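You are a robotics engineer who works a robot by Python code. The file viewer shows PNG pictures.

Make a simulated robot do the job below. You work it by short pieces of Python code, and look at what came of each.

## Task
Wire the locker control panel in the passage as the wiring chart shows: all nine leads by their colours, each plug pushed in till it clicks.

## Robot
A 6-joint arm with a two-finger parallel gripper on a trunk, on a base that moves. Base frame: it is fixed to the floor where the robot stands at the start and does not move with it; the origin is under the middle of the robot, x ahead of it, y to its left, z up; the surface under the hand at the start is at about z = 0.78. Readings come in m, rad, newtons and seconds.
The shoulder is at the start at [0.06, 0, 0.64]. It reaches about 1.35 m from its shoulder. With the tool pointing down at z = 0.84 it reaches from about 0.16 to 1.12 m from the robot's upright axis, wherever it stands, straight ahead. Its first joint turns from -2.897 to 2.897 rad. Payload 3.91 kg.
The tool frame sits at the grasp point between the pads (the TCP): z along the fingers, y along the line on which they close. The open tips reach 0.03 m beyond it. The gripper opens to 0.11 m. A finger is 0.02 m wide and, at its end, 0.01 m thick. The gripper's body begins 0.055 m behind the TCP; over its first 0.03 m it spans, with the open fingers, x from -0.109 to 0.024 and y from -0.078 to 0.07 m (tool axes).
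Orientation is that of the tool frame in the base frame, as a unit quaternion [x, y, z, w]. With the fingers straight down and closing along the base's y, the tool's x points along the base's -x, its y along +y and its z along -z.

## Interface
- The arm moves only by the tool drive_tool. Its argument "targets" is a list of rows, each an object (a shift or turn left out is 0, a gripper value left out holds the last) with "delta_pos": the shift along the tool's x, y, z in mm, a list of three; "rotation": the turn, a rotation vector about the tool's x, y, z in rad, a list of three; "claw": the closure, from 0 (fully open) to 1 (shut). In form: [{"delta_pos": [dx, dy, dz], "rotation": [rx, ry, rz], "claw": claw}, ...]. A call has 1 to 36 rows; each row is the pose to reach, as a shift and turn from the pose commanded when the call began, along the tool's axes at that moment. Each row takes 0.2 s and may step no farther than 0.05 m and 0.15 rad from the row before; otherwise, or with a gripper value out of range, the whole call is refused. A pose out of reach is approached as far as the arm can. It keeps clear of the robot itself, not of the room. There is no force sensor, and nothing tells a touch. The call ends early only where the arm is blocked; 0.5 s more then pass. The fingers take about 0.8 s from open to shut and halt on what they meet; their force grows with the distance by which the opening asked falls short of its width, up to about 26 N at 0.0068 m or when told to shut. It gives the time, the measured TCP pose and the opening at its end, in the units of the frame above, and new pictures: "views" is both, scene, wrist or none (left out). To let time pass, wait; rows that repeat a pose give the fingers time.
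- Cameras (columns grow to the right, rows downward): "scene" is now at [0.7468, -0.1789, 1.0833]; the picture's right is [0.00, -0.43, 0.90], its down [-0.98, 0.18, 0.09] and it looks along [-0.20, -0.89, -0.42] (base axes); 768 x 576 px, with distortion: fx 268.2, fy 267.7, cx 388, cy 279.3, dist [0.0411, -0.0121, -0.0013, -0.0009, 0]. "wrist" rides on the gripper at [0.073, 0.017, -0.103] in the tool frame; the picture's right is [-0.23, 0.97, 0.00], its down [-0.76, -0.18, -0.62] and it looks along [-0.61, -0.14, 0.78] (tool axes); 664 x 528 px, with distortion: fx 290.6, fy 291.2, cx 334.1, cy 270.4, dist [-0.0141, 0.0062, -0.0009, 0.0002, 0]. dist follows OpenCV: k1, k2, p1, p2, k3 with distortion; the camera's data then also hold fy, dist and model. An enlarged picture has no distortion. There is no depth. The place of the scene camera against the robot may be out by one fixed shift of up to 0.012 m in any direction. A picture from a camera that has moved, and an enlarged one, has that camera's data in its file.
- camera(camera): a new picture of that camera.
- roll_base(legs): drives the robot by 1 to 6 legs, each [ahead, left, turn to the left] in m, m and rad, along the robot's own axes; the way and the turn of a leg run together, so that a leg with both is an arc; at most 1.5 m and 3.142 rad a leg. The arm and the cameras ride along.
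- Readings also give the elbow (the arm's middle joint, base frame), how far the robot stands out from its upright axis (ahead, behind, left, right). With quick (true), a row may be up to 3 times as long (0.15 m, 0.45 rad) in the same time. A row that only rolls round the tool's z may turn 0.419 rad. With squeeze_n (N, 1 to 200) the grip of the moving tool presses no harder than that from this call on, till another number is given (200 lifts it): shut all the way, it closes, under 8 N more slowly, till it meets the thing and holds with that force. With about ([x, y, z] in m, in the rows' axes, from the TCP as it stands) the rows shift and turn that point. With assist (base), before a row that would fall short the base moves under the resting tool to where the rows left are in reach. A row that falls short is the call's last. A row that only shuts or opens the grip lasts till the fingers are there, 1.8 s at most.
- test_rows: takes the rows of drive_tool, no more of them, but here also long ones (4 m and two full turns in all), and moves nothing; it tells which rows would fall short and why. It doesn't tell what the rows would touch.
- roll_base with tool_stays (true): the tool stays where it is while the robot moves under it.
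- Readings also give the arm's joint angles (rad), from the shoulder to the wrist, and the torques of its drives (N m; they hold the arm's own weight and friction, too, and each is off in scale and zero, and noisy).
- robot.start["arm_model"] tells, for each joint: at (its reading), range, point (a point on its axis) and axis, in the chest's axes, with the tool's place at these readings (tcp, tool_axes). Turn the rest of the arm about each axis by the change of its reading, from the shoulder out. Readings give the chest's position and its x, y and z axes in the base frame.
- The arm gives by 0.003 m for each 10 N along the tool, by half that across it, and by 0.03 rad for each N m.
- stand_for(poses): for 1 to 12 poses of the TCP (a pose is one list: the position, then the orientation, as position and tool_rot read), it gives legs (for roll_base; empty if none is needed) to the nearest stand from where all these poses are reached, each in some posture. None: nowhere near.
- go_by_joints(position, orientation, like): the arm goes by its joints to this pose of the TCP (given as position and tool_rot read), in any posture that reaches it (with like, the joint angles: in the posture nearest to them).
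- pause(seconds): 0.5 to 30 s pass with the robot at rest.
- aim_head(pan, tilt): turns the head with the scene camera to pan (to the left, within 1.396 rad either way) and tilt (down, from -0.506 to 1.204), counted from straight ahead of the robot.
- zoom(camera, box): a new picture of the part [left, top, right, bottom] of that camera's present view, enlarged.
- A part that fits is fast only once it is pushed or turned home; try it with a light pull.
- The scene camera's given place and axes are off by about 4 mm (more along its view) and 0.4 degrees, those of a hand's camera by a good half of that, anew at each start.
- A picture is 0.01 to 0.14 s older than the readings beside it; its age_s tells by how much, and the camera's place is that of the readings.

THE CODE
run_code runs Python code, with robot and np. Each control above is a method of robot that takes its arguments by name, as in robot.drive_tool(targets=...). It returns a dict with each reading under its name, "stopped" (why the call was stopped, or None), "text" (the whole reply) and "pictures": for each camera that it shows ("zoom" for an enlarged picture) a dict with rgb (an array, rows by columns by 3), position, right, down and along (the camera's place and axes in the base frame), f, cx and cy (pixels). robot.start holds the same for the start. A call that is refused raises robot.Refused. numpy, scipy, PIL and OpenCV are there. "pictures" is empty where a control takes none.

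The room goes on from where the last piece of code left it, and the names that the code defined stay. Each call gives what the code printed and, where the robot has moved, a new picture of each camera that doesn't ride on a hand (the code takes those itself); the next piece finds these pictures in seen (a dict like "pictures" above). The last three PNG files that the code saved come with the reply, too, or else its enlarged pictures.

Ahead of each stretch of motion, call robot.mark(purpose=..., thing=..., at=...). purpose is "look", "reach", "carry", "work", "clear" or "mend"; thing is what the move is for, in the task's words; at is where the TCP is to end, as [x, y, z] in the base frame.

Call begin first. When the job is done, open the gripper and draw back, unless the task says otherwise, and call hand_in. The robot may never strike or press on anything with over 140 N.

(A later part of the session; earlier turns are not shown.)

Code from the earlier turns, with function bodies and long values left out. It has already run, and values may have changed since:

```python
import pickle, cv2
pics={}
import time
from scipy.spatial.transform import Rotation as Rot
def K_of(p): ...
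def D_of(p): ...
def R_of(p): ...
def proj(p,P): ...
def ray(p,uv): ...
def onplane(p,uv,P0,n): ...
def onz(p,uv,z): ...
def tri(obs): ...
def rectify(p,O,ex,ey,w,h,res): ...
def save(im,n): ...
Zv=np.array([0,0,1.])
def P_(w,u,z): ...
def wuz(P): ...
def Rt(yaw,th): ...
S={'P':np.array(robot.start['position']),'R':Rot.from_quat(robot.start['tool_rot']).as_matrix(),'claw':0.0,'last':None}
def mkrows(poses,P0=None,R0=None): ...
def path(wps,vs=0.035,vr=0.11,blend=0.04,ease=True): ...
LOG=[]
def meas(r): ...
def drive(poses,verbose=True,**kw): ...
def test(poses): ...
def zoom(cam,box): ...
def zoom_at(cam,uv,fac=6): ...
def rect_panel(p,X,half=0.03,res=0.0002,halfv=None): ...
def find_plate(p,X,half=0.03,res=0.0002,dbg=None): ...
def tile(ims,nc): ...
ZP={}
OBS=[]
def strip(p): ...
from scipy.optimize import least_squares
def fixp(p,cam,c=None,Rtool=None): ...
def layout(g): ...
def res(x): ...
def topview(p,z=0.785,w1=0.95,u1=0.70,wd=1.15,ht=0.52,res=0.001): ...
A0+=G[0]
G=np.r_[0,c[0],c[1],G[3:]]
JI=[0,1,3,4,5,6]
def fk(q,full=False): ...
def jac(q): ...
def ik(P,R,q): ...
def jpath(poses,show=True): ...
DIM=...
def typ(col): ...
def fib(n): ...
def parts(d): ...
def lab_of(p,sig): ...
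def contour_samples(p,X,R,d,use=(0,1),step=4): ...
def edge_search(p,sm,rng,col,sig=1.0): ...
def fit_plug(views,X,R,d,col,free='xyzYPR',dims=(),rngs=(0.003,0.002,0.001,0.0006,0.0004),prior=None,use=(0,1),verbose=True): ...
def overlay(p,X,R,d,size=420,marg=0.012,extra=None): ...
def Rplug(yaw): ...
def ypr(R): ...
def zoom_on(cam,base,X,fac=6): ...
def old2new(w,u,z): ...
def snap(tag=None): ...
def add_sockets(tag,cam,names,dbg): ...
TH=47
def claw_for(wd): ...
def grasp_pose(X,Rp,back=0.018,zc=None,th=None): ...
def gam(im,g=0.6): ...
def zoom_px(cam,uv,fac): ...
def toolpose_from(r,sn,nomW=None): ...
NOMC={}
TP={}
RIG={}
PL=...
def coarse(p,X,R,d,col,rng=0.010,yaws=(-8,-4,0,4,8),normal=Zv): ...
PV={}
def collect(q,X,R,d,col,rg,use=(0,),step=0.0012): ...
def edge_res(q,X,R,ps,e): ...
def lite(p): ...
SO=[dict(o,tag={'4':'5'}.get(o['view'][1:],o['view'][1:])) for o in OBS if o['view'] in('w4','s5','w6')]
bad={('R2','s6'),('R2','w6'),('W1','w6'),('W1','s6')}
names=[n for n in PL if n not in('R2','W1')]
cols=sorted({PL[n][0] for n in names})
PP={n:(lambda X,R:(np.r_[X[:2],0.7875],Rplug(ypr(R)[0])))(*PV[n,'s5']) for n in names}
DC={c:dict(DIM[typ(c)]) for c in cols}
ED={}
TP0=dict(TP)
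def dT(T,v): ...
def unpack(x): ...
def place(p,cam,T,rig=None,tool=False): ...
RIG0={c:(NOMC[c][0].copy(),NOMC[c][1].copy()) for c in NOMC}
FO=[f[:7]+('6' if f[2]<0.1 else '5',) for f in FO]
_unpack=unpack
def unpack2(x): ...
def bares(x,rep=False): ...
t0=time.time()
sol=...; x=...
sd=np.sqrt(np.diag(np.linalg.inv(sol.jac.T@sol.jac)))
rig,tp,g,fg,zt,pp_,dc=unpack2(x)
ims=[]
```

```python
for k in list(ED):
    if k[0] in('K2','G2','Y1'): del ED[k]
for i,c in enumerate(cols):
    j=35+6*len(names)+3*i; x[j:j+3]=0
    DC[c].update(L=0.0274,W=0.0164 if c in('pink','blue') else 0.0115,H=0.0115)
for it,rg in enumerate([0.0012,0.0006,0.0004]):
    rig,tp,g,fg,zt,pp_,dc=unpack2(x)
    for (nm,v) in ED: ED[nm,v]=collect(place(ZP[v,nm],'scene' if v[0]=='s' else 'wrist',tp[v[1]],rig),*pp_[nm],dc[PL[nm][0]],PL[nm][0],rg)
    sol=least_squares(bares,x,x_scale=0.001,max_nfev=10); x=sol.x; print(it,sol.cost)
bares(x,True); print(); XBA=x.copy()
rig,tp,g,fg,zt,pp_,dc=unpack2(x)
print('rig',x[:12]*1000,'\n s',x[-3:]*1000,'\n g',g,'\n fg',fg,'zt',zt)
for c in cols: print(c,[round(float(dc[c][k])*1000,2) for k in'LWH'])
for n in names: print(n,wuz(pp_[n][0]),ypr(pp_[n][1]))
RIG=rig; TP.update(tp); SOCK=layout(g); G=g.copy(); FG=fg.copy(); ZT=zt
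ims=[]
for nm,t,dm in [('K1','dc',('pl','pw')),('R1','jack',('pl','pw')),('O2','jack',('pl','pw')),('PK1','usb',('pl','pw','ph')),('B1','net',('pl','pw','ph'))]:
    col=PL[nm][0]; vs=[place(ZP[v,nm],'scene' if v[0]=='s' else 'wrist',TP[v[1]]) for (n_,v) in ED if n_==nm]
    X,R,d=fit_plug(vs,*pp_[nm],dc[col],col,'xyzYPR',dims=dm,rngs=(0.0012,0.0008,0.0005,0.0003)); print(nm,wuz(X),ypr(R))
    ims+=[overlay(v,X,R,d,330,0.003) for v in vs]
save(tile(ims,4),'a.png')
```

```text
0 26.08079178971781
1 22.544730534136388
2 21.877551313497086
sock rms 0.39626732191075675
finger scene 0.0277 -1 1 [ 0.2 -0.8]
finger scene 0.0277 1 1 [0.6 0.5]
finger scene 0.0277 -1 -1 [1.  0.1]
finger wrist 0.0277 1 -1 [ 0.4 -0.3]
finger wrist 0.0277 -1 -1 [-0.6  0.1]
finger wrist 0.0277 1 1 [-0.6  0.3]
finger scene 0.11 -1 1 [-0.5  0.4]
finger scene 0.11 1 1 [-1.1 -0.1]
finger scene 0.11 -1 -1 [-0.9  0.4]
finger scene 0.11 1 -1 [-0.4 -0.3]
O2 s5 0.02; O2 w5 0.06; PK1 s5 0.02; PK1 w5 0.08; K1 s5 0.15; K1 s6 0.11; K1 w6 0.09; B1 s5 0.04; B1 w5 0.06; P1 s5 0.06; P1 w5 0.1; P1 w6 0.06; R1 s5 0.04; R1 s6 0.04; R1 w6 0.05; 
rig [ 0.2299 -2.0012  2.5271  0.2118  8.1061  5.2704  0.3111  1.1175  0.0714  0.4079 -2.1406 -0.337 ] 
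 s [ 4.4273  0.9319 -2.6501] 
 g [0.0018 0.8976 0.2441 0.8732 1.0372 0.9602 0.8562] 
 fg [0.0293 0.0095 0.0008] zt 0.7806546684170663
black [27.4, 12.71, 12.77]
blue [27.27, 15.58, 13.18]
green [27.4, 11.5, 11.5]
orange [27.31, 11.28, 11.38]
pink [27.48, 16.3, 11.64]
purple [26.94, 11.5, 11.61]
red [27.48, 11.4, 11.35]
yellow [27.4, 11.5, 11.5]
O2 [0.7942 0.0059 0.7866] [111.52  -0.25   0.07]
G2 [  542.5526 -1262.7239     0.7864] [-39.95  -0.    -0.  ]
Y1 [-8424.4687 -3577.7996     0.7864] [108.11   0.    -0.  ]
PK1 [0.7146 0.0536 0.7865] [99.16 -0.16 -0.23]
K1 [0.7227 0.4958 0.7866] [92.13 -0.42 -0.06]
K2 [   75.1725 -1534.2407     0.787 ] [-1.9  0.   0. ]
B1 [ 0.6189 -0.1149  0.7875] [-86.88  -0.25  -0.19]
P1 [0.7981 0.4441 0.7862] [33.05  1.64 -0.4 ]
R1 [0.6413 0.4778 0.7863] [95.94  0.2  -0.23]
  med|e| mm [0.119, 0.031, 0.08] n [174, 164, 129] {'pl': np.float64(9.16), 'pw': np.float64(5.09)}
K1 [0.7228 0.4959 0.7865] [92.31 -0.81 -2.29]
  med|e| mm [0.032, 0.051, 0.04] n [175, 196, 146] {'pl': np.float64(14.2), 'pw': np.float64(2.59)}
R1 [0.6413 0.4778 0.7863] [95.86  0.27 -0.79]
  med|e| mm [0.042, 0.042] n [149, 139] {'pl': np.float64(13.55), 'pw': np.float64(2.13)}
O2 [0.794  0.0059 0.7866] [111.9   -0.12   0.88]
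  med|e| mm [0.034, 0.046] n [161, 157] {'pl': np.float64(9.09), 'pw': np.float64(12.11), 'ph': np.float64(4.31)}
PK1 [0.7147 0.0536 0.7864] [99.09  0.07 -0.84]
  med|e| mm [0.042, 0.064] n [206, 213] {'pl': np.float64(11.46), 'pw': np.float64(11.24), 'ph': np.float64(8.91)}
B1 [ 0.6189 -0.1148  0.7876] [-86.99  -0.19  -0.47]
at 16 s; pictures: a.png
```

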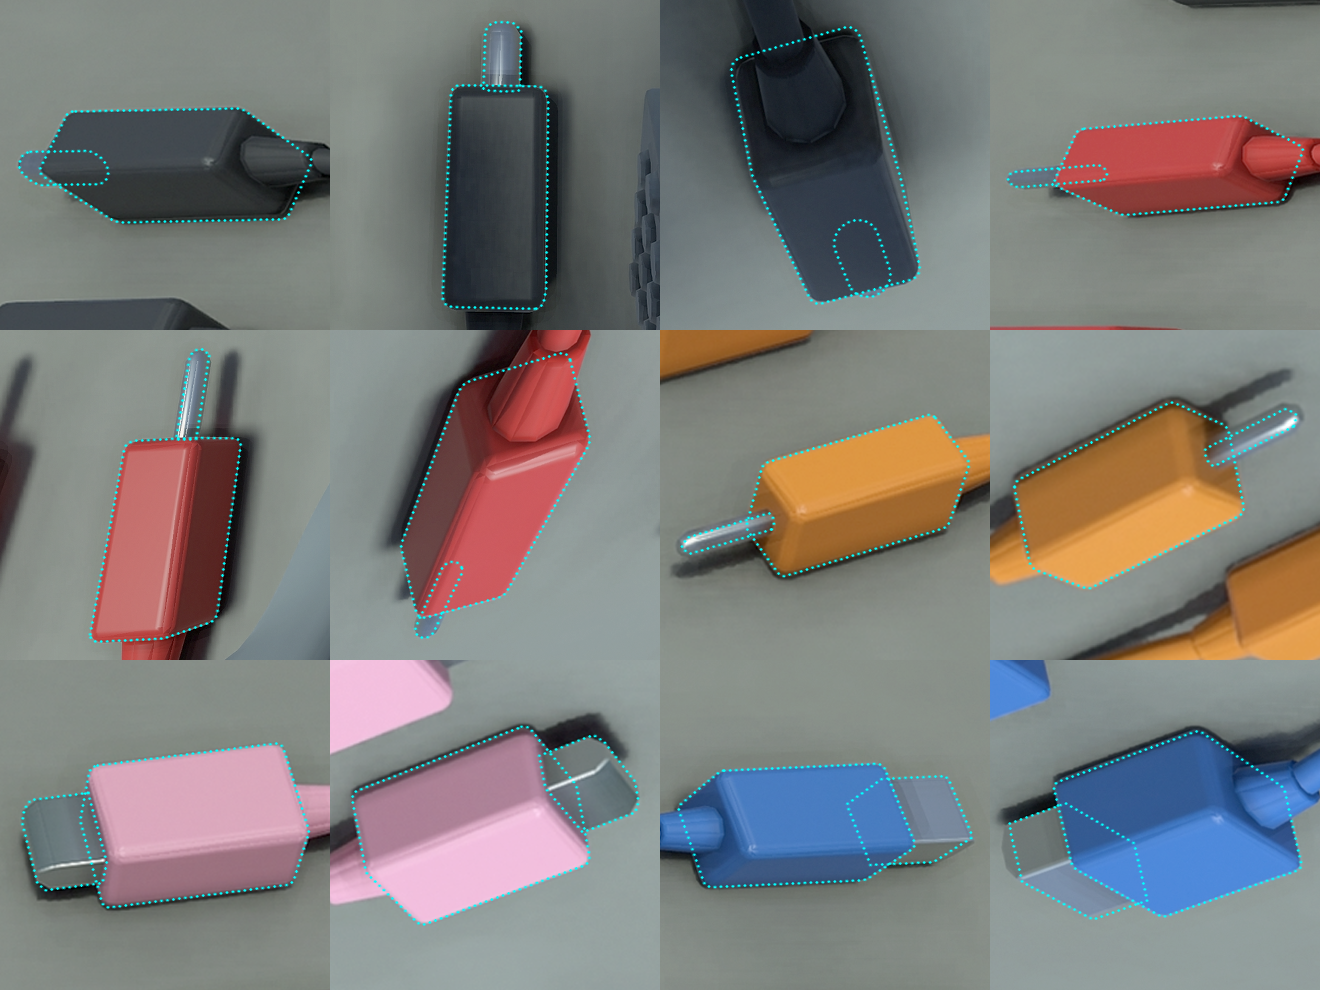

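```python
DIM['jack'].update(L=0.0274,W=0.0114,H=0.0114,pl=0.014,pw=0.0030,ch=0.0013)
DIM['dc'].update(L=0.0274,W=0.0116,H=0.0116,pl=0.0093,pw=0.0050,ch=0.0015)
DIM['usb'].update(L=0.0275,W=0.0164,H=0.0115,pl=0.0093,pw=0.012,ph=0.0044,ch=0.0012)
DIM['net'].update(L=0.0274,W=0.0157,H=0.0131,pl=0.012,pw=0.0113,ph=0.0088,ch=0.0015)
aP=A0+G[0]; WP=np.array([np.cos(aP),np.sin(aP),0]); UP=np.array([-np.sin(aP),np.cos(aP),0])
def box(x,y,z): return np.array([[a,b,c] for a in x for b in y for c in z],float)
HAND={'fingers':box((-.01,.01),(-.022,.022),(0.03,-0.05)),'palm':box((-.024,.024),(-.072,.072),(-.055,-.085)),
      'body':box((-.04,.04),(-.065,.065),(-.085,-.14)),'wrist':box((-.05,.05),(-.05,.05),(-.14,-.25)),
      'head':np.r_[box((-.079,),(-.04,.04),(-.029,)),box((-.125,),(-.04,.04),(-.11,-.16)),box((-.03,),(-.04,.04),(-.05,))],
      'cam':box((.06,.088),(-.01,.045),(-.095,-.125))}
def clear(poses):
    out={}
    for k,pts in HAND.items():
        A=np.concatenate([wuz(P+pts@R.T) for P,R,c in poses]); inp=(A[:,1]>-0.085)&(A[:,1]<0.575)&(A[:,2]<1.19)
        out[k]=dict(table=A[:,2].min()-ZT,panel=(0.8976-A[inp,0]).min() if inp.any() else 1,left=0.664-A[:,1].max(),right=A[:,1].min()+0.41,back=1.02-A[:,0].max())
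    print('clear mm:',{k:{a:int(round(b*1000)) for a,b in v.items() if b<0.03} for k,v in out.items() if min(v.values())<0.03})
def snap(tag=None):
    out={cam:robot.camera(camera=cam)['pictures'][cam] for cam in('scene','wrist')}
    Ps,Rs=toolpose_from(S['last'],out); T=(np.mean(Ps,0),Rot.from_matrix(Rs).mean().as_matrix())
    for cam in out: out[cam]=place(out[cam],cam,T); out[cam]['cam']=cam
    S['snap']=out; S['T']=T
    if tag: pics['s'+tag],pics['w'+tag],TP[tag]=out['scene'],out['wrist'],T
    return out
def zoomX(cam,X,span=0.06):
    "enlarged picture about the point X, posed by the rig"
    b=S['snap'][cam]; dist=(X-b['position'])@R_of(b)[:,2]; fac=float(np.clip(b['rgb'].shape[0]/(span*b['f']/dist),1.3,6))
    z=place(zoom_at(cam,proj(b,X),fac),cam,S['T']); z['cam']=cam; return z
def comp(P,R,gain=1.0):
    "commanded pose that should give the measured pose (P,R)"
    T=S['T']; return P+gain*(S['P']-T[0]),Rot.from_rotvec(gain*Rot.from_matrix(S['R']@T[1].T).as_rotvec()).as_matrix()@R
S['T']=TP['6']
X,Rp=pp_['K1']; CUR=dict(col='black',X=X,R=Rp)
Pg,Rg=grasp_pose(X,Rp,back=0.019,zc=ZT+0.0012); Pc,Rc=comp(Pg,Rg)
pp=path([(Pc,Rc)],vs=0.02); jpath(pp); clear(pp)
robot.mark(purpose='reach',thing='black lead, first plug',at=Pg.tolist())
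r=drive(pp); sn=snap('7'); print('vs goal',wuz(S['T'][0]-Pg)*1000,Rot.from_matrix(S['T'][1]@Rg.T).as_rotvec(),r['joint torques'])
C=X-Rp[:,0]*0.01; vs=[zoomX('scene',C),zoomX('wrist',C)]
save(tile([overlay(v,X,Rp,DIM['dc'],500,0.012) for v in vs],2),'a.png')
```

```text
rows 4 end q [ 0.01  0.34  1.77  0.99  0.96 -1.77] margin [2.85 1.72 0.8  1.88 1.   1.23] max step [0.   0.02 0.02 0.02 0.02 0.02] min|q6| 0.96
clear mm: {'fingers': {'table': -1}, 'cam': {'table': 27}}
t 17.2 wuz [0.724  0.4612 0.8105] err mm [-1.4  0.8  3. ] rot err [ 0.0043 -0.001   0.0028] width 0.0277 q [0.014, 0.323, 0.0, 1.773, 0.991, 0.965, -1.772]
vs goal [ 0.1398 -0.3619  0.463 ] [ 0.0062 -0.0017 -0.0015] [-0.19, -43.25, -0.14, -17.74, 0.9, 0.16, -0.18]
at 17 s; pictures: scene, a.png
```

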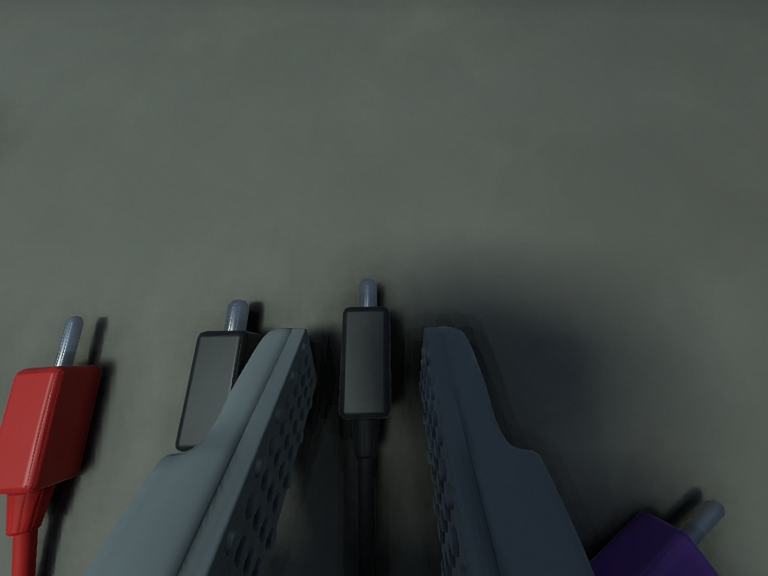

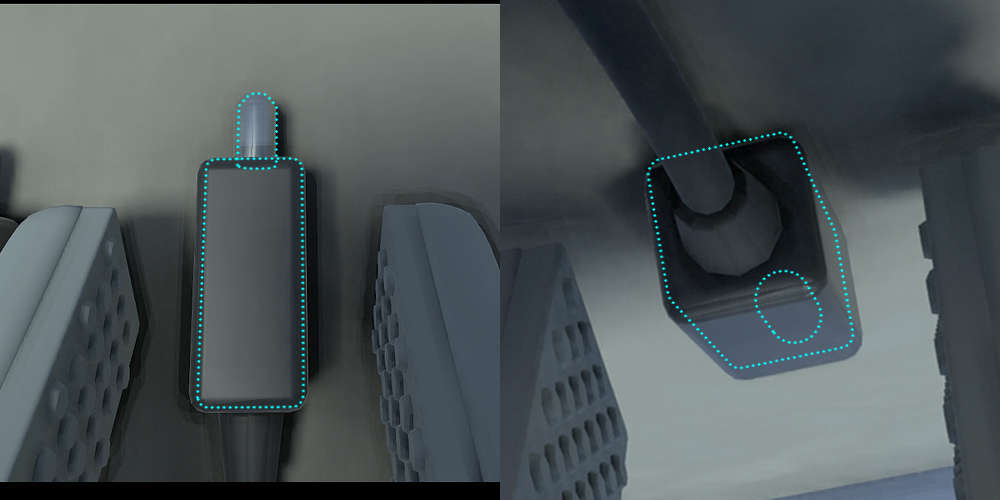

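```python
DIM['dc'].update(W=0.0126,H=0.0126)
_cs=contour_samples
def contour_samples(p,X,R,d,use=(0,1),step=4):
    sm=_cs(p,X,R,d,use,step)
    if 'fing' not in p or len(sm)==0: return sm
    (Pt,Rt_),wd=p['fing']; ps=parts(d); Q=np.zeros((len(sm),3))
    for k in use:
        m=sm[:,0]==k; t=sm[m,3:4]; Q[m]=ps[k][sm[m,1].astype(int)]*(1-t)+ps[k][sm[m,2].astype(int)]*t
    Q=(X+Q@R.T-Pt)@Rt_; o=Rt_.T@(p['position']-Pt); dv=Q-o; keep=np.ones(len(sm),bool)
    for sy in(1,-1):
        ys=sorted([sy*(wd/2-0.0004),sy*(wd/2+0.014)]); lo=np.array([-0.0105,ys[0],-0.06]); hi=np.array([0.0105,ys[1],0.0303])
        t1=(lo-o)/dv; t2=(hi-o)/dv; tn=np.minimum(t1,t2).max(1); tf=np.maximum(t1,t2).min(1)
        keep&=~((tn<tf)&(tn<1.0))
    return sm[keep]
def views_at(C,span=0.06,wd=None):
    vs=[zoomX('scene',C,span),zoomX('wrist',C,span*0.8)]
    for v in vs: v['fing']=(S['T'],S['last']['width'] if wd is None else wd)
    return vs
def inhand(X,R):
    T=S['T']; return T[1].T@(X-T[0]),T[1].T@R
def world(h,T=None):
    T=S['T'] if T is None else T; return T[0]+T[1]@h[0],T[1]@h[1]
RH0=Rt(0,TH).T@Rplug(0)
def hstr(h): return 'in hand mm %s  ypr %s'%(np.round(h[0]*1000,2),np.round(Rot.from_matrix(RH0.T@h[1]).as_euler('ZYX',degrees=True),2))
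def measure_held(h,col,rngs=(0.0012,0.0008,0.0005,0.0003),prior=(.002,.001,.002,.02,.06,.02),size=500,show=True):
    d=DIM[typ(col)]; X,R=world(h); vs=views_at(X-R[:,0]*0.008,wd=d['W'])
    X,R,_=fit_plug(vs,X,R,d,col,'xyzYPR',rngs=rngs,prior=prior); h=inhand(X,R); print(hstr(h))
    if show: save(tile([overlay(v,X,R,d,size,0.008) for v in vs],2),'a.png')
    return h,vs
h0=inhand(CUR['X']+[0,0,0.0004],CUR['R']); print('before',hstr(h0))
r=drive([(S['P'],S['R'],1.0)]); sn=snap('8'); print(r['joint torques'])
h0=(h0[0]*[1,0,1],RH0)
H_,vs=measure_held(h0,'black')
```

```text
before in hand mm [-6.34  0.16 41.04]  ypr [ 0.09 -0.05 -0.1 ]
t 17.8 wuz [0.7237 0.4606 0.8102] err mm [-1.7  0.1  2.7] rot err [ 0.0047 -0.0004  0.0013] width 0.0118 q [0.014, 0.323, 0.0, 1.775, 0.991, 0.965, -1.772]
[0.28, -42.13, 0.64, -18.13, 0.95, 0.32, -0.22]
  med|e| mm [0.074, 0.068] n [82, 56] {}
in hand mm [-6.98 -0.07 40.82]  ypr [-0.55 -1.89 -2.09]
at 18 s; pictures: scene, a.png
```

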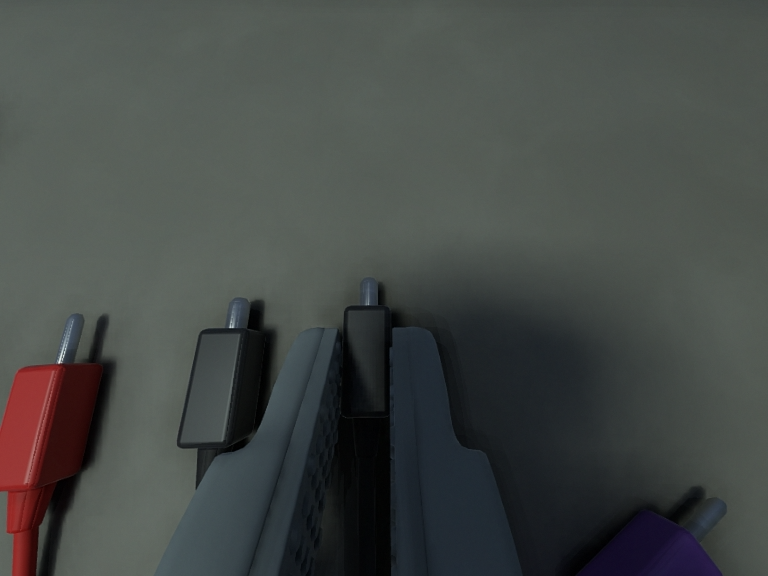

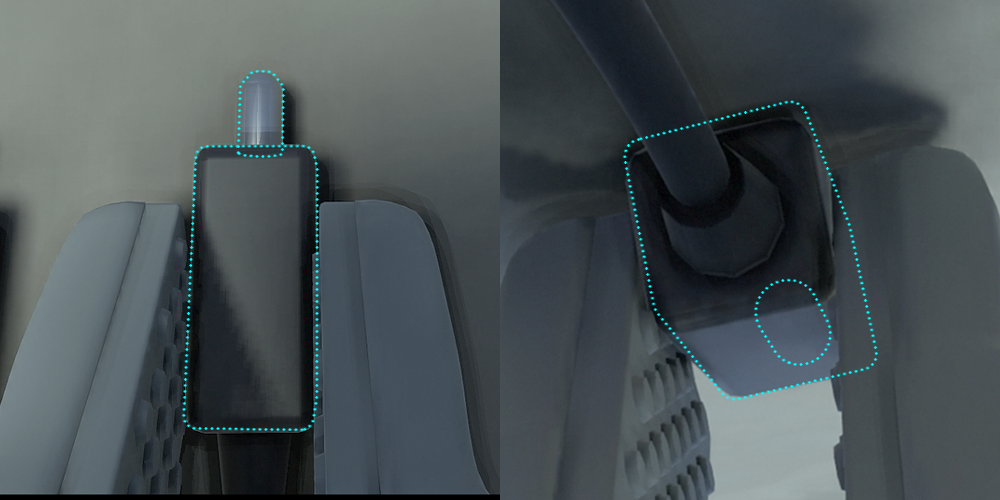

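```python
RSOCK=Rot.from_rotvec([0,0,aP]).as_matrix()
def tool_for(X,R,h): 
    Rt_=R@h[1].T; return X-Rt_@h[0],Rt_
def via(w,u,z,yaw,h): return tool_for(P_(w,u,z),Rplug(yaw),h)
H_=(np.array([-0.0065,0,0.041]),RH0)
def pre_pose(n,h,col,gap=0.008): return tool_for(SOCK[n]-WP*(DIM[typ(col)]['pl']+gap),RSOCK,h)
Pp,Rpp=pre_pose('POWER',H_,'black',0.010)
wps=[(S['P']+[0,0,0.035],S['R']),via(0.81,0.485,0.865,55,H_),via(0.85,0.39,0.865,10,H_),(Pp,Rpp)]
pp=path(wps,vs=0.028,vr=0.11,blend=0.03); jpath(pp); clear(pp); print(test(pp))
robot.mark(purpose='carry',thing='black lead plug to POWER',at=Pp.tolist())
r=drive(pp); sn=snap('9'); print(r['joint torques'])
H_,vs=measure_held(H_,'black'); save(sn['wrist']['rgb'],'w.png')
```

```text
rows 18 end q [-0.07  0.27  1.72 -0.75  0.52  1.03] margin [2.78 1.69 0.8  1.89 1.03 1.26] max step [0.01 0.02 0.02 0.25 0.07 0.31] min|q6| 0.33
clear mm: {'fingers': {'table': 12, 'panel': 25}, 'head': {'panel': 21}}
every row is in reach
t 22.2 wuz [0.8428 0.3589 0.8815] err mm [-0.8 -0.1  2.1] rot err [ 0.0013 -0.0034  0.0019] width 0.0119 q [-0.068, 0.257, 0.0, 1.73, -0.763, 0.511, 1.035]
[-0.17, -40.03, 0.87, -20.28, -0.15, -0.67, -0.4]
  med|e| mm [0.101, 0.083] n [80, 45] {}
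in hand mm [-6.79  0.29 40.77]  ypr [ 0.64 -0.75  2.22]
at 22 s; pictures: scene, a.png, w.png
```

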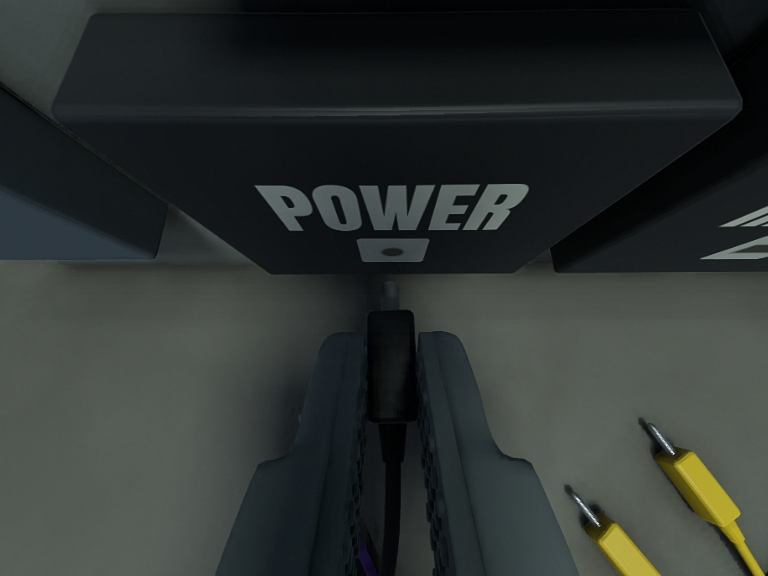

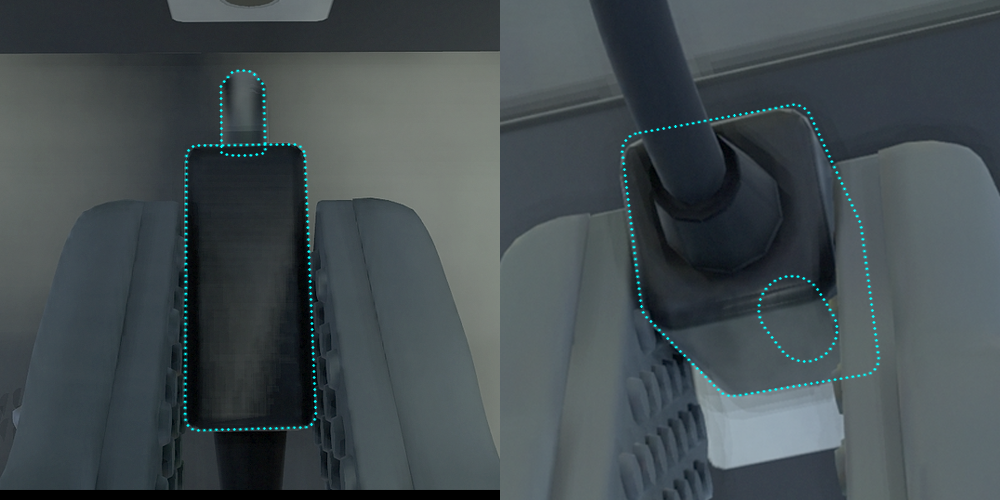

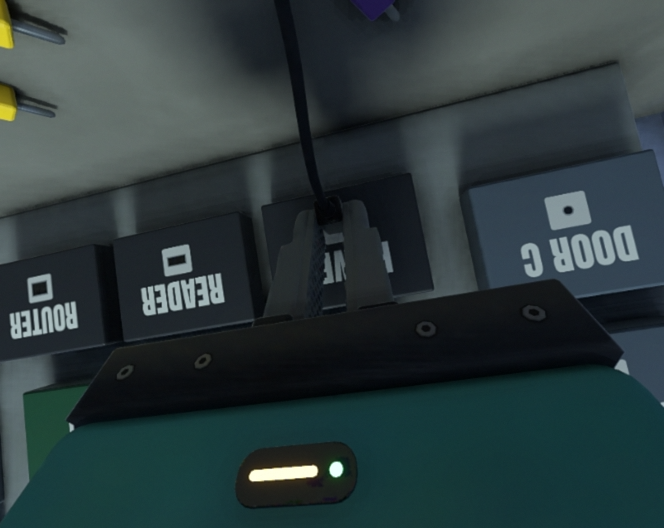

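```python
DONE=set()
def rect_panel(p,X,half=0.03,res=0.0002,halfv=None):
    halfv=half if halfv is None else halfv
    n=int(round(2*half/res))+1; m=int(round(2*halfv/res))+1; O=X+UP*half+Zv*halfv
    return rectify(p,O,-UP,-Zv,n,m,res),O
def plate_edges(p,X,res=0.0001):
    "plate centre from its four edges in the rectified picture; returns offsets (left, up) and a quality"
    im,O=rect_panel(p,X,0.016,res); g=cv2.GaussianBlur((im.astype(np.float32).mean(2)/255)**0.7,(0,0),1.5); c=160
    def edge(band,pos,sign):
        lo,hi=int(pos-22),int(pos+22); d_=sign*np.gradient(band,axis=1)[:,lo:hi+1]; j=d_.argmax(1); st=d_.max(1)
        jj=np.clip(j,2,hi-lo-2); ii=np.arange(len(j)); wv=np.clip(np.stack([d_[ii,jj+k] for k in(-2,-1,0,1,2)],1),1e-9,None); e=lo+jj+(wv@np.arange(-2,3))/wv.sum(1)
        m=np.median(e); return m,np.mean(np.abs(e-m)<2),np.median(st)
    hw,hh=106,96
    l=edge(g[c-55:c+55],c-hw,1); r_=edge(g[c-55:c+55],c+hw,-1); t=edge(g.T[c-65:c+65],c-hh,1); b=edge(g.T[c-65:c+65],c+hh,-1)
    wd=(r_[0]-l[0])*res; ht=(b[0]-t[0])*res; ql=min(l[1],r_[1],t[1],b[1])
    return O-UP*(l[0]+r_[0])/2*res-Zv*(t[0]+b[0])/2*res,wd,ht,ql,im
def locate_panel(target=None,maxd=0.27,show=True,verbose=True):
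    obs=[]; ims=[]
    for cam in('scene','wrist'):
        b=S['snap'][cam]; H_,W_=b['rgb'].shape[:2]
        for n,X in SOCK.items():
            if n in DONE: continue
            uv=proj(b,X); dist=np.linalg.norm(X-b['position'])
            if not(14<uv[0]<W_-14 and 14<uv[1]<H_-14) or dist>maxd: continue
            if cam=='wrist' and (S['T'][1].T@(X-b['position']))@np.array([0.048,0,0.049])<0.004: continue
            z=zoomX(cam,X,0.045); Xc,wd,ht,ql,im=plate_edges(z,X)
            ok=abs(wd-0.0211)<0.0005 and abs(ht-0.0191)<0.0006 and ql>0.55
            if verbose and (ok or n==target): print('  ',cam,n,'off',np.round(np.array([UP,Zv])@(Xc-X)*1000,2),'size',round(wd*1000,2),round(ht*1000,2),'q',round(ql,2),'ok' if ok else 'NO')
            if ok: obs.append((cam,n,lite(z),proj(z,Xc),dist))
    T0=S['T']
    def f(v):
        T=dT(T0,v); out=[v/np.array([.0006]*3+[.002]*3)]
        for cam,n,z,uv,dist in obs:
            q=place(z,cam,T); out.append((proj(q,SOCK[n])-uv)/q['f']*(SOCK[n]-q['position'])@R_of(q)[:,2:3].repeat(2,1).T[0]*np.ones(2)/0.0001 if False else (proj(q,SOCK[n])-uv)/q['f']*((SOCK[n]-q['position'])@R_of(q)[:,2])/(0.00006 if n==target else 0.00012))
        return np.concatenate(out)
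    s=least_squares(f,np.zeros(6),x_scale=0.001,loss='soft_l1'); T=dT(T0,s.x)
    print('  pose corr mm',np.round(wuz(s.x[:3])*1000,2),'mrad',np.round(wuz(s.x[3:])*1000,1),'n',len(obs),'max res',np.round(np.abs(f(s.x)[6:]).max(),1) if obs else None)
    S['obs']=obs; return T
def tip_err(n,h,col,T):
    X,R=world(h,T); tip=X+R[:,0]*DIM[typ(col)]['pl']; e=RSOCK.T@(tip-SOCK[n])*1000
    a=Rot.from_matrix(RSOCK.T@R).as_euler('ZYX',degrees=True); print('  tip to socket mm (in, left, up)',np.round(e,2),'ypr',np.round(a,2)); return e
Tl=locate_panel('POWER'); e=tip_err('POWER',H_,'black',Tl)
z=zoomX('scene',SOCK['POWER']-WP*0.01,0.05); save(gam(z['rgb']),'a.png')
```

```text
scene POWER off [-0.55  0.85] size 21.08 19.07 q 1.0 ok
  pose corr mm [-0.31  0.54 -0.1 ] mrad [0.1 0.1 0.2] n 1 max res 0.1
  tip to socket mm (in, left, up) [-10.99   1.11   2.37] ypr [ 0.75 -1.01  2.37]
at 22 s; pictures: a.png
```

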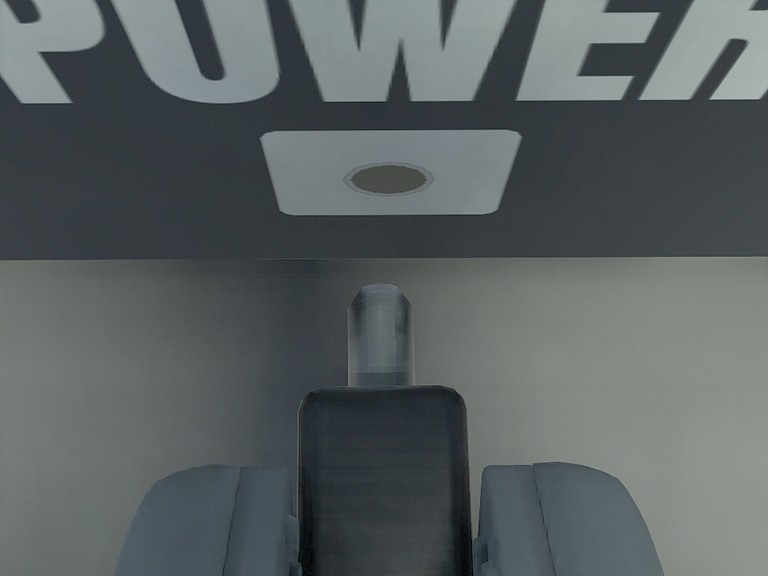

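```python
import inspect
def locate_panel(target=None,maxd=0.27,verbose=True):
    obs=[]
    for cam in('scene','wrist'):
        b=S['snap'][cam]; H_,W_=b['rgb'].shape[:2]
        for n,X in SOCK.items():
            if n in DONE: continue
            uv=proj(b,X); dist=np.linalg.norm(X-b['position'])
            if not(14<uv[0]<W_-14 and 14<uv[1]<H_-14) or dist>maxd: continue
            if cam=='wrist' and (S['T'][1].T@(X-b['position']))@np.array([0.7,0,0.714])<0.006: continue
            z=zoomX(cam,X,0.045); Xc,wd,ht,ql,im=plate_edges(z,X)
            ok=abs(wd-0.0211)<0.0005 and abs(ht-0.0191)<0.0006 and ql>0.55
            if verbose and (ok or (n==target and cam=='scene')): print('  ',cam,n,'off',np.round(np.array([UP,Zv])@(Xc-X)*1000,2),'size',round(wd*1000,2),round(ht*1000,2),'q',round(ql,2),'ok' if ok else 'NO')
            if ok: obs.append((cam,n,lite(z),proj(z,Xc),dist))
    T0=S['T']
    def f(v):
        T=dT(T0,v); out=[v/np.array([.0006]*3+[.002]*3)]
        for cam,n,z,uv,dist in obs:
            q=place(z,cam,T); out.append((proj(q,SOCK[n])-uv)/q['f']*((SOCK[n]-q['position'])@R_of(q)[:,2])/(0.00006 if n==target else 0.00012))
        return np.concatenate(out)
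    s=least_squares(f,np.zeros(6),x_scale=0.001,loss='soft_l1'); T=dT(T0,s.x)
    print('  pose corr mm',np.round(wuz(s.x[:3])*1000,2),'mrad',np.round(wuz(s.x[3:])*1000,1),'n',len(obs),'max res',np.round(np.abs(f(s.x)[6:]).max(),1) if obs else None)
    S['obs']=obs; ALLOBS.append((T0,obs)); return T
ALLOBS=[]
Tl=locate_panel('POWER'); e=tip_err('POWER',H_,'black',Tl)
H2,vs=measure_held((H_[0],RH0),'black',prior=(.002,.001,.002,.003,.02,.005)); e=tip_err('POWER',H2,'black',Tl)
```

```text
scene POWER off [-0.55  0.85] size 21.08 19.07 q 1.0 ok
   wrist C off [-0.55  0.45] size 21.26 19.14 q 1.0 ok
   wrist READER off [-0.25  0.48] size 21.26 19.19 q 1.0 ok
  pose corr mm [-0.18  0.6  -0.4 ] mrad [-0.1  0.3 -1.1] n 3 max res 0.4
  tip to socket mm (in, left, up) [-10.87   1.1    2.07] ypr [ 0.67 -1.    2.36]
  med|e| mm [0.089, 0.084] n [80, 45] {}
in hand mm [-6.79  0.31 40.8 ]  ypr [ 0.74 -0.75  2.43]
  tip to socket mm (in, left, up) [-10.85   1.14   2.05] ypr [ 0.77 -0.99  2.57]
at 22 s; pictures: a.png
```

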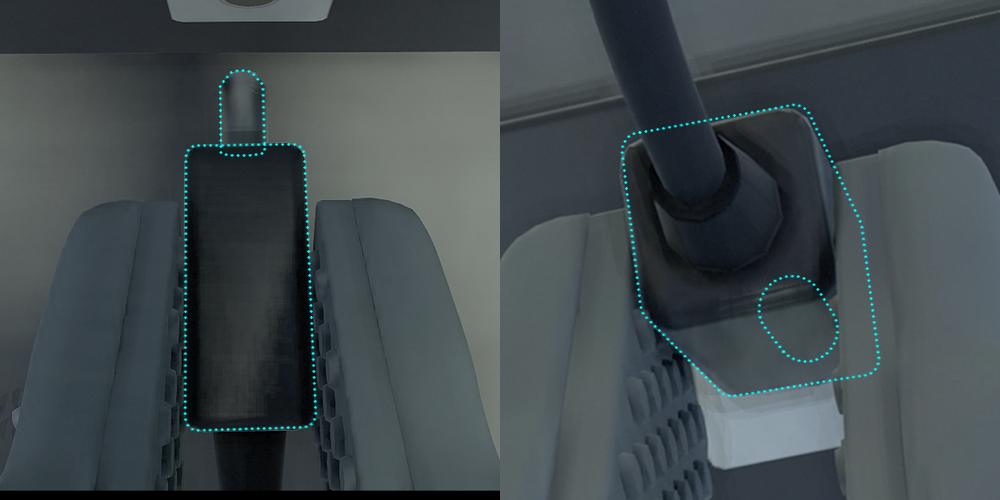

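```python
def aligned(n,h,col,T,depth,keep_roll=True):
    "commanded pose that puts the tip `depth` into the socket (negative: in front of it)"
    X,R=world(h,T); roll=Rot.from_matrix(RSOCK.T@R).as_euler('ZYX')[2] if (keep_roll and DIM[typ(col)]['round']) else 0
    Rd=RSOCK@Rot.from_rotvec([roll,0,0]).as_matrix()
    P,Rr=tool_for(SOCK[n]+WP*(depth-DIM[typ(col)]['pl']),Rd,h)
    return P+(S['P']-T[0]),(S['R']@T[1].T)@Rr
H_=H2
P1,R1=aligned('POWER',H_,'black',Tl,-0.002)
robot.mark(purpose='work',thing='black lead plug into POWER',at=aligned('POWER',H_,'black',Tl,0.0093)[0].tolist())
pp=path([(P1,R1)],vs=0.006); clear(pp); r=drive(pp); sn=snap(); print(r['joint torques'])
H2,vs=measure_held(H_,'black',rngs=(0.0006,0.0004,0.0003))
Tl=locate_panel('POWER'); e=tip_err('POWER',H2,'black',Tl)
```

```text
clear mm: {'fingers': {'panel': 16}, 'head': {'panel': 10}}
t 23.5 wuz [0.852  0.3591 0.8797] err mm [-0.9  0.6  1.6] rot err [ 0.0014 -0.0023  0.0014] width 0.0118 q [-0.063, 0.274, 0.0, 1.7, -0.723, 0.534, 1.0]
[0.12, -42.32, 1.42, -20.73, -0.48, -0.6, -0.07]
  med|e| mm [0.101, 0.067] n [80, 46] {}
in hand mm [-6.53  0.   40.82]  ypr [-0.34  0.17 -0.31]
   scene POWER off [-0.85 -0.49] size 21.25 19.21 q 0.65 ok
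   wrist C off [-0.79 -0.29] size 21.2 19.19 q 1.0 ok
   wrist READER off [-0.84 -0.32] size 21.29 19.21 q 1.0 ok
  pose corr mm [0.05 0.84 0.29] mrad [-0.1 -0.1 -0.2] n 3 max res 0.2
  tip to socket mm (in, left, up) [-1.67  0.39 -0.1 ] ypr [-0.94  1.04 -0.25]
at 24 s; pictures: scene, a.png
```

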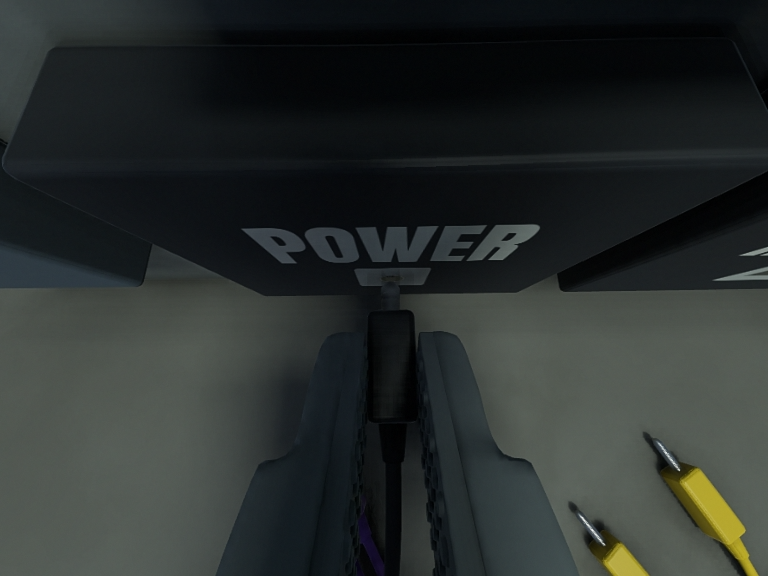

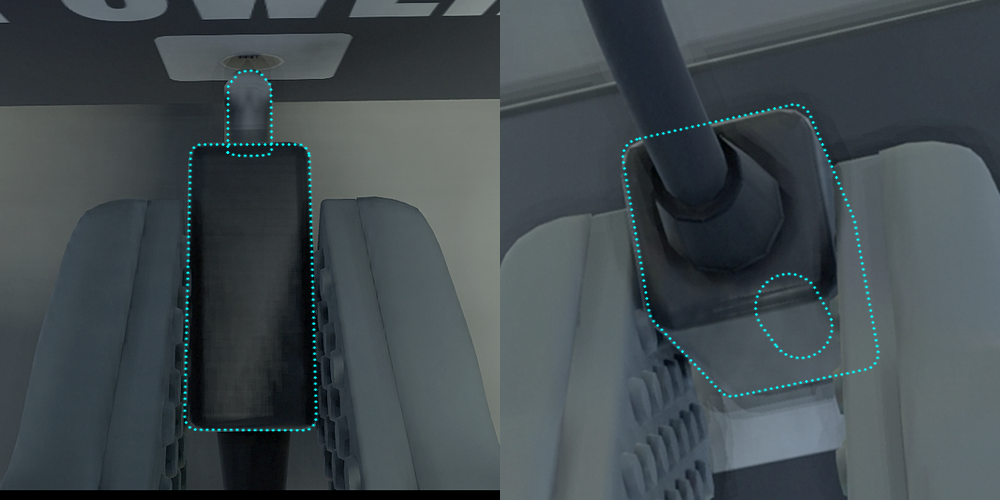

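```python
H_=(H2[0]*[1,0,1],RH0); tip_err('POWER',H_,'black',Tl)
def push_rows(n,h,col,T,d0,d1,step=0.003):
    k=int(np.ceil((d1-d0)/step)); return [aligned(n,h,col,T,dd)+(None,) for dd in np.linspace(d0,d1,k+1)]
pp=push_rows('POWER',H_,'black',Tl,-0.0012,0.0093+0.002); clear(pp)
r=drive(pp); sn=snap(); print(r['joint torques'])
def measure_held(h,col,rngs=(0.0012,0.0008,0.0005,0.0003),free='xyzP',size=500,show=True,use=(0,1)):
    d=DIM[typ(col)]; X,R=world(h); vs=views_at(X-R[:,0]*0.008,wd=d['W'])
    X,R,_=fit_plug(vs,X,R,d,col,free,rngs=rngs,use=use); h=inhand(X,R); print(hstr(h))
    if show: save(tile([overlay(v,X,R,d,size,0.008) for v in vs],2),'a.png')
    return h,vs
H2,vs=measure_held(H_,'black',use=(0,))
Tl=locate_panel('POWER'); e=tip_err('POWER',H2,'black',Tl)
```

```text
tip to socket mm (in, left, up) [-1.67  0.45 -0.07] ypr [-0.6   0.87  0.07]
clear mm: {'fingers': {'panel': 3}, 'head': {'panel': -1}}
t 25.4 wuz [0.8611 0.3586 0.8801] err mm [-4.4  1.   2.6] rot err [0.0019 0.0055 0.0039] width 0.0118 q [-0.054, 0.286, 0.0, 1.688, -0.717, 0.52, 0.981]
[4.04, -37.54, -0.3, -21.75, -1.06, -1.11, -0.13]
  med|e| mm [0.092, 0.046] n [50, 45] {}
in hand mm [-6.71  0.06 40.86]  ypr [-0.   -0.21 -0.  ]
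   scene POWER off [-0.1  0.5] size 21.57 16.2 q 0.56 NO
   wrist C off [0.15 0.35] size 21.27 19.26 q 1.0 ok
   wrist READER off [-0.24  0.2 ] size 21.29 19.23 q 1.0 ok
  pose corr mm [ 0.25  0.02 -0.32] mrad [-0.5  0.1  0.1] n 2 max res 0.1
  tip to socket mm (in, left, up) [ 7.71 -0.07  0.21] ypr [0.04 0.25 0.1 ]
at 26 s; pictures: scene, a.png
```

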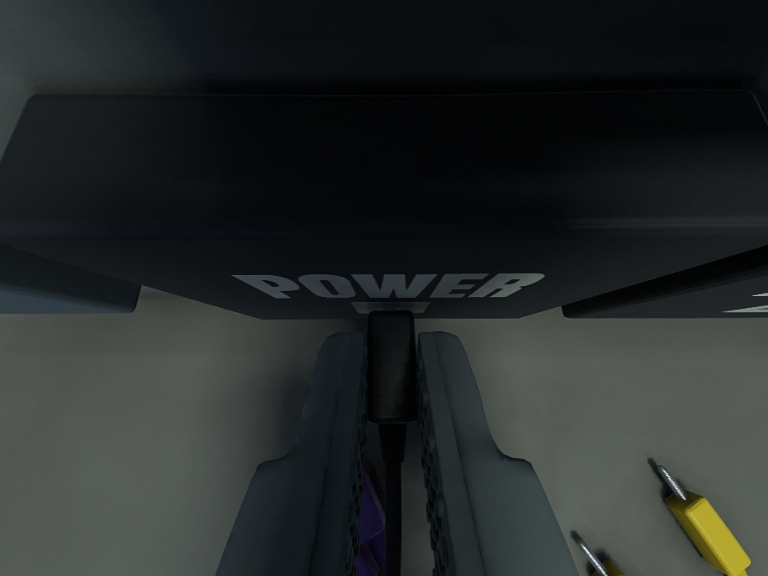

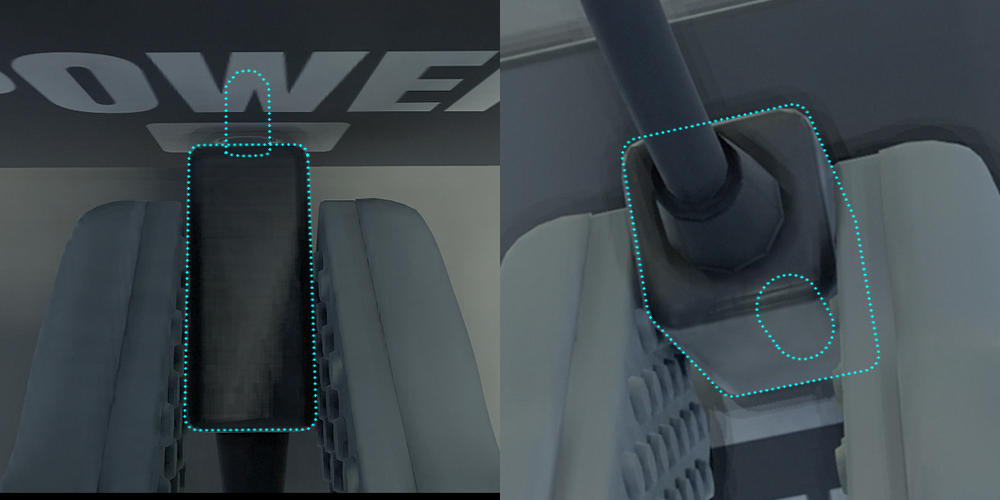

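```python
q=np.array(S['last']['joint angles']); P,R,pts,axs=fk(q,True)
dt=(np.array(LOG[-1]['joint torques'])-np.array(LOG[-2]['joint torques']))[JI]; print('obs',dt)
for nm,pt in [('plug',H_[0]),('head corner',np.array([-0.079,0,-0.029])),('head back',np.array([-0.125,0,-0.11]))]:
    X=P+R@pt; Jv=np.cross(axs,X-pts); print(nm,Jv@(WP*12))
for l in LOG[-3:]: print(l['joint torques'],l['joint angles'])
z=zoomX('scene',SOCK['POWER'],0.03); save(gam(z['rgb'],0.5),'a.png')
save(gam(sn['wrist']['rgb'],0.7),'w.png')
```

```text
obs [ 3.92  4.78 -1.02 -0.58 -0.51 -0.06]
plug [ 3.9597  2.3894 -3.5742 -0.8079 -1.0884 -0.0004]
head corner [ 3.9574  3.4678 -2.4957 -0.3095 -0.4169 -0.0004]
head back [ 3.9553  4.4208 -1.5427  0.131   0.1765 -0.0004]
[-0.17, -40.03, 0.87, -20.28, -0.15, -0.67, -0.4] [-0.068, 0.257, 0.0, 1.73, -0.763, 0.511, 1.035]
[0.12, -42.32, 1.42, -20.73, -0.48, -0.6, -0.07] [-0.063, 0.274, 0.0, 1.7, -0.723, 0.534, 1.0]
[4.04, -37.54, -0.3, -21.75, -1.06, -1.11, -0.13] [-0.054, 0.286, 0.0, 1.688, -0.717, 0.52, 0.981]
at 26 s; pictures: a.png, w.png
```

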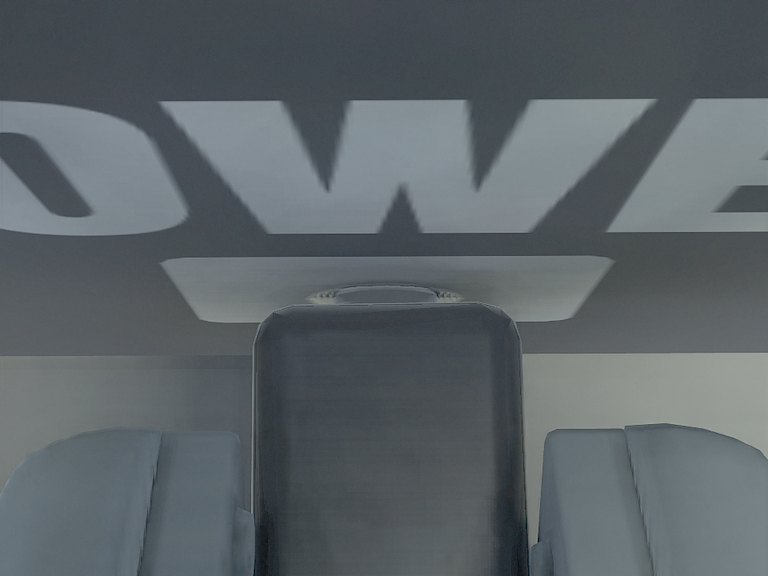

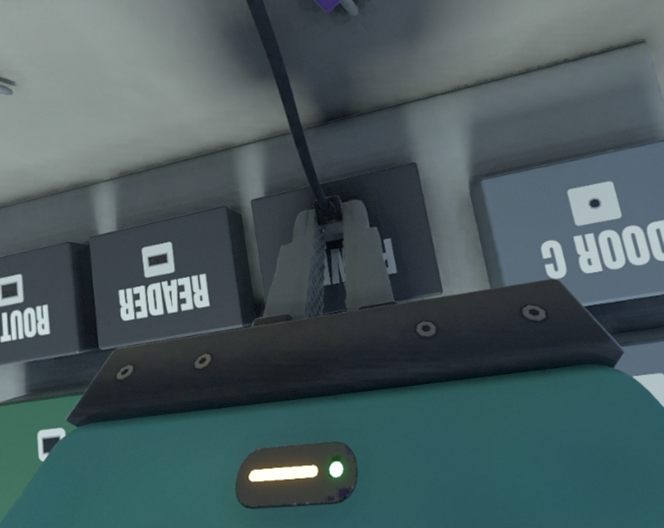

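```python
print(LOG[-1]['head pan, tilt'])
r=drive([(S['P']+WP*0.0015,S['R'],None),(S['P']+WP*0.003,S['R'],None)]); sn=snap(); print(r['joint torques'],r['head pan, tilt'])
H2,vs=measure_held(H_,'black',use=(0,),show=False)
Tl=locate_panel('POWER'); e=tip_err('POWER',H2,'black',Tl)
z=zoomX('scene',SOCK['POWER'],0.03); save(gam(z['rgb'],0.5),'a.png')
```

```text
[0.0, 0.524]
t 26.4 wuz [0.8627 0.3589 0.8797] err mm [-5.8  1.3  2.2] rot err [-0.0009  0.0087 -0.0016] width 0.0118 q [-0.054, 0.29, 0.0, 1.682, -0.709, 0.524, 0.976]
[5.21, -37.75, 0.15, -23.12, -1.79, -2.0, -0.02] [0.0, 0.524]
  med|e| mm [0.07, 0.037] n [47, 46] {}
in hand mm [-6.57  0.06 40.7 ]  ypr [-0.   -0.05  0.  ]
   scene POWER off [-0.55  0.95] size 20.89 18.69 q 0.19 NO
   wrist C off [-0.7  -0.05] size 21.17 19.13 q 1.0 ok
   wrist READER off [-0.46 -0.15] size 21.28 19.26 q 1.0 ok
  pose corr mm [-0.16  0.5   0.13] mrad [-0.3 -0.1  0.7] n 2 max res 0.1
  tip to socket mm (in, left, up) [8.84 0.05 0.16] ypr [-0.13  0.63  0.08]
at 26 s; pictures: scene, a.png
```

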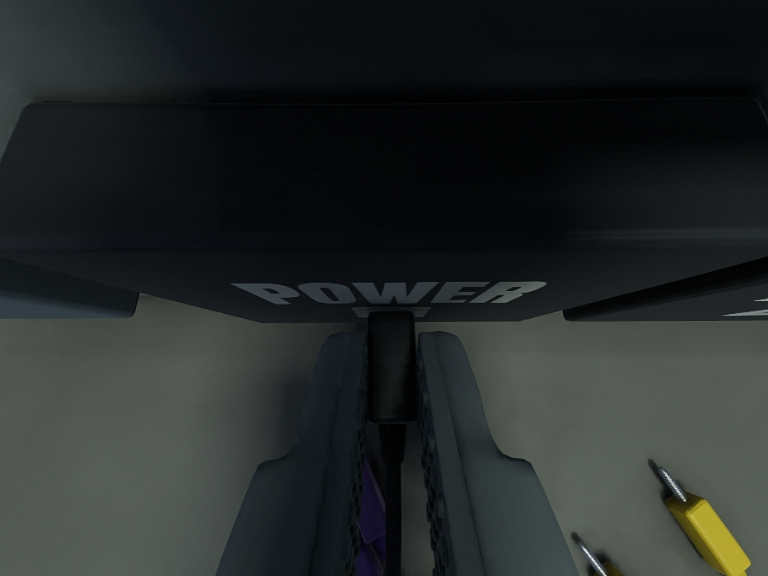

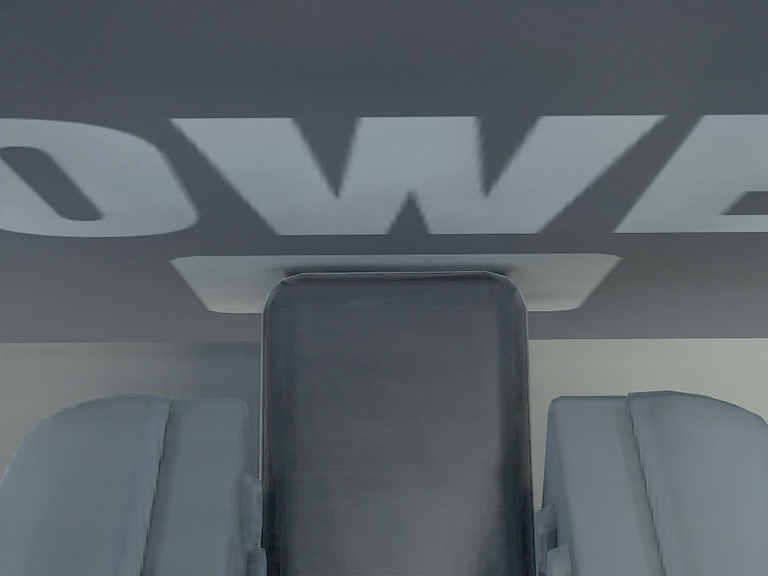

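```python
r=drive([(S['P']+WP*0.003,S['R'],None)]); sn=snap(); print(r['joint torques'],r['head pan, tilt'])
H2,vs=measure_held(H_,'black',use=(0,),show=False)
Tl=locate_panel('POWER'); e=tip_err('POWER',H2,'black',Tl)
z=zoomX('scene',SOCK['POWER'],0.03); save(gam(z['rgb'],0.5),'a.png')
```

```text
t 26.9 wuz [0.8629 0.3591 0.8799] err mm [-8.5  1.5  2.4] rot err [-0.0004  0.0115  0.0012] width 0.0118 q [-0.054, 0.291, 0.0, 1.677, -0.698, 0.529, 0.963]
[6.81, -37.2, -0.07, -27.33, -2.23, -3.13, -0.06] [0.0, 0.524]
  med|e| mm [0.067, 0.063] n [45, 46] {}
in hand mm [-6.56 -0.01 40.72]  ypr [-0.   -0.06  0.  ]
   scene POWER off [-0.25  0.75] size 20.68 19.93 q 0.14 NO
   wrist C off [-0.39 -0.35] size 21.19 19.13 q 1.0 ok
   wrist READER off [ 0.01 -0.29] size 21.2 19.19 q 1.0 ok
  pose corr mm [-0.26  0.18  0.36] mrad [ 0.2 -0.1  0.2] n 2 max res 0.1
  tip to socket mm (in, left, up) [8.89 0.01 0.12] ypr [-0.06  0.82  0.01]
at 27 s; pictures: scene, a.png
```

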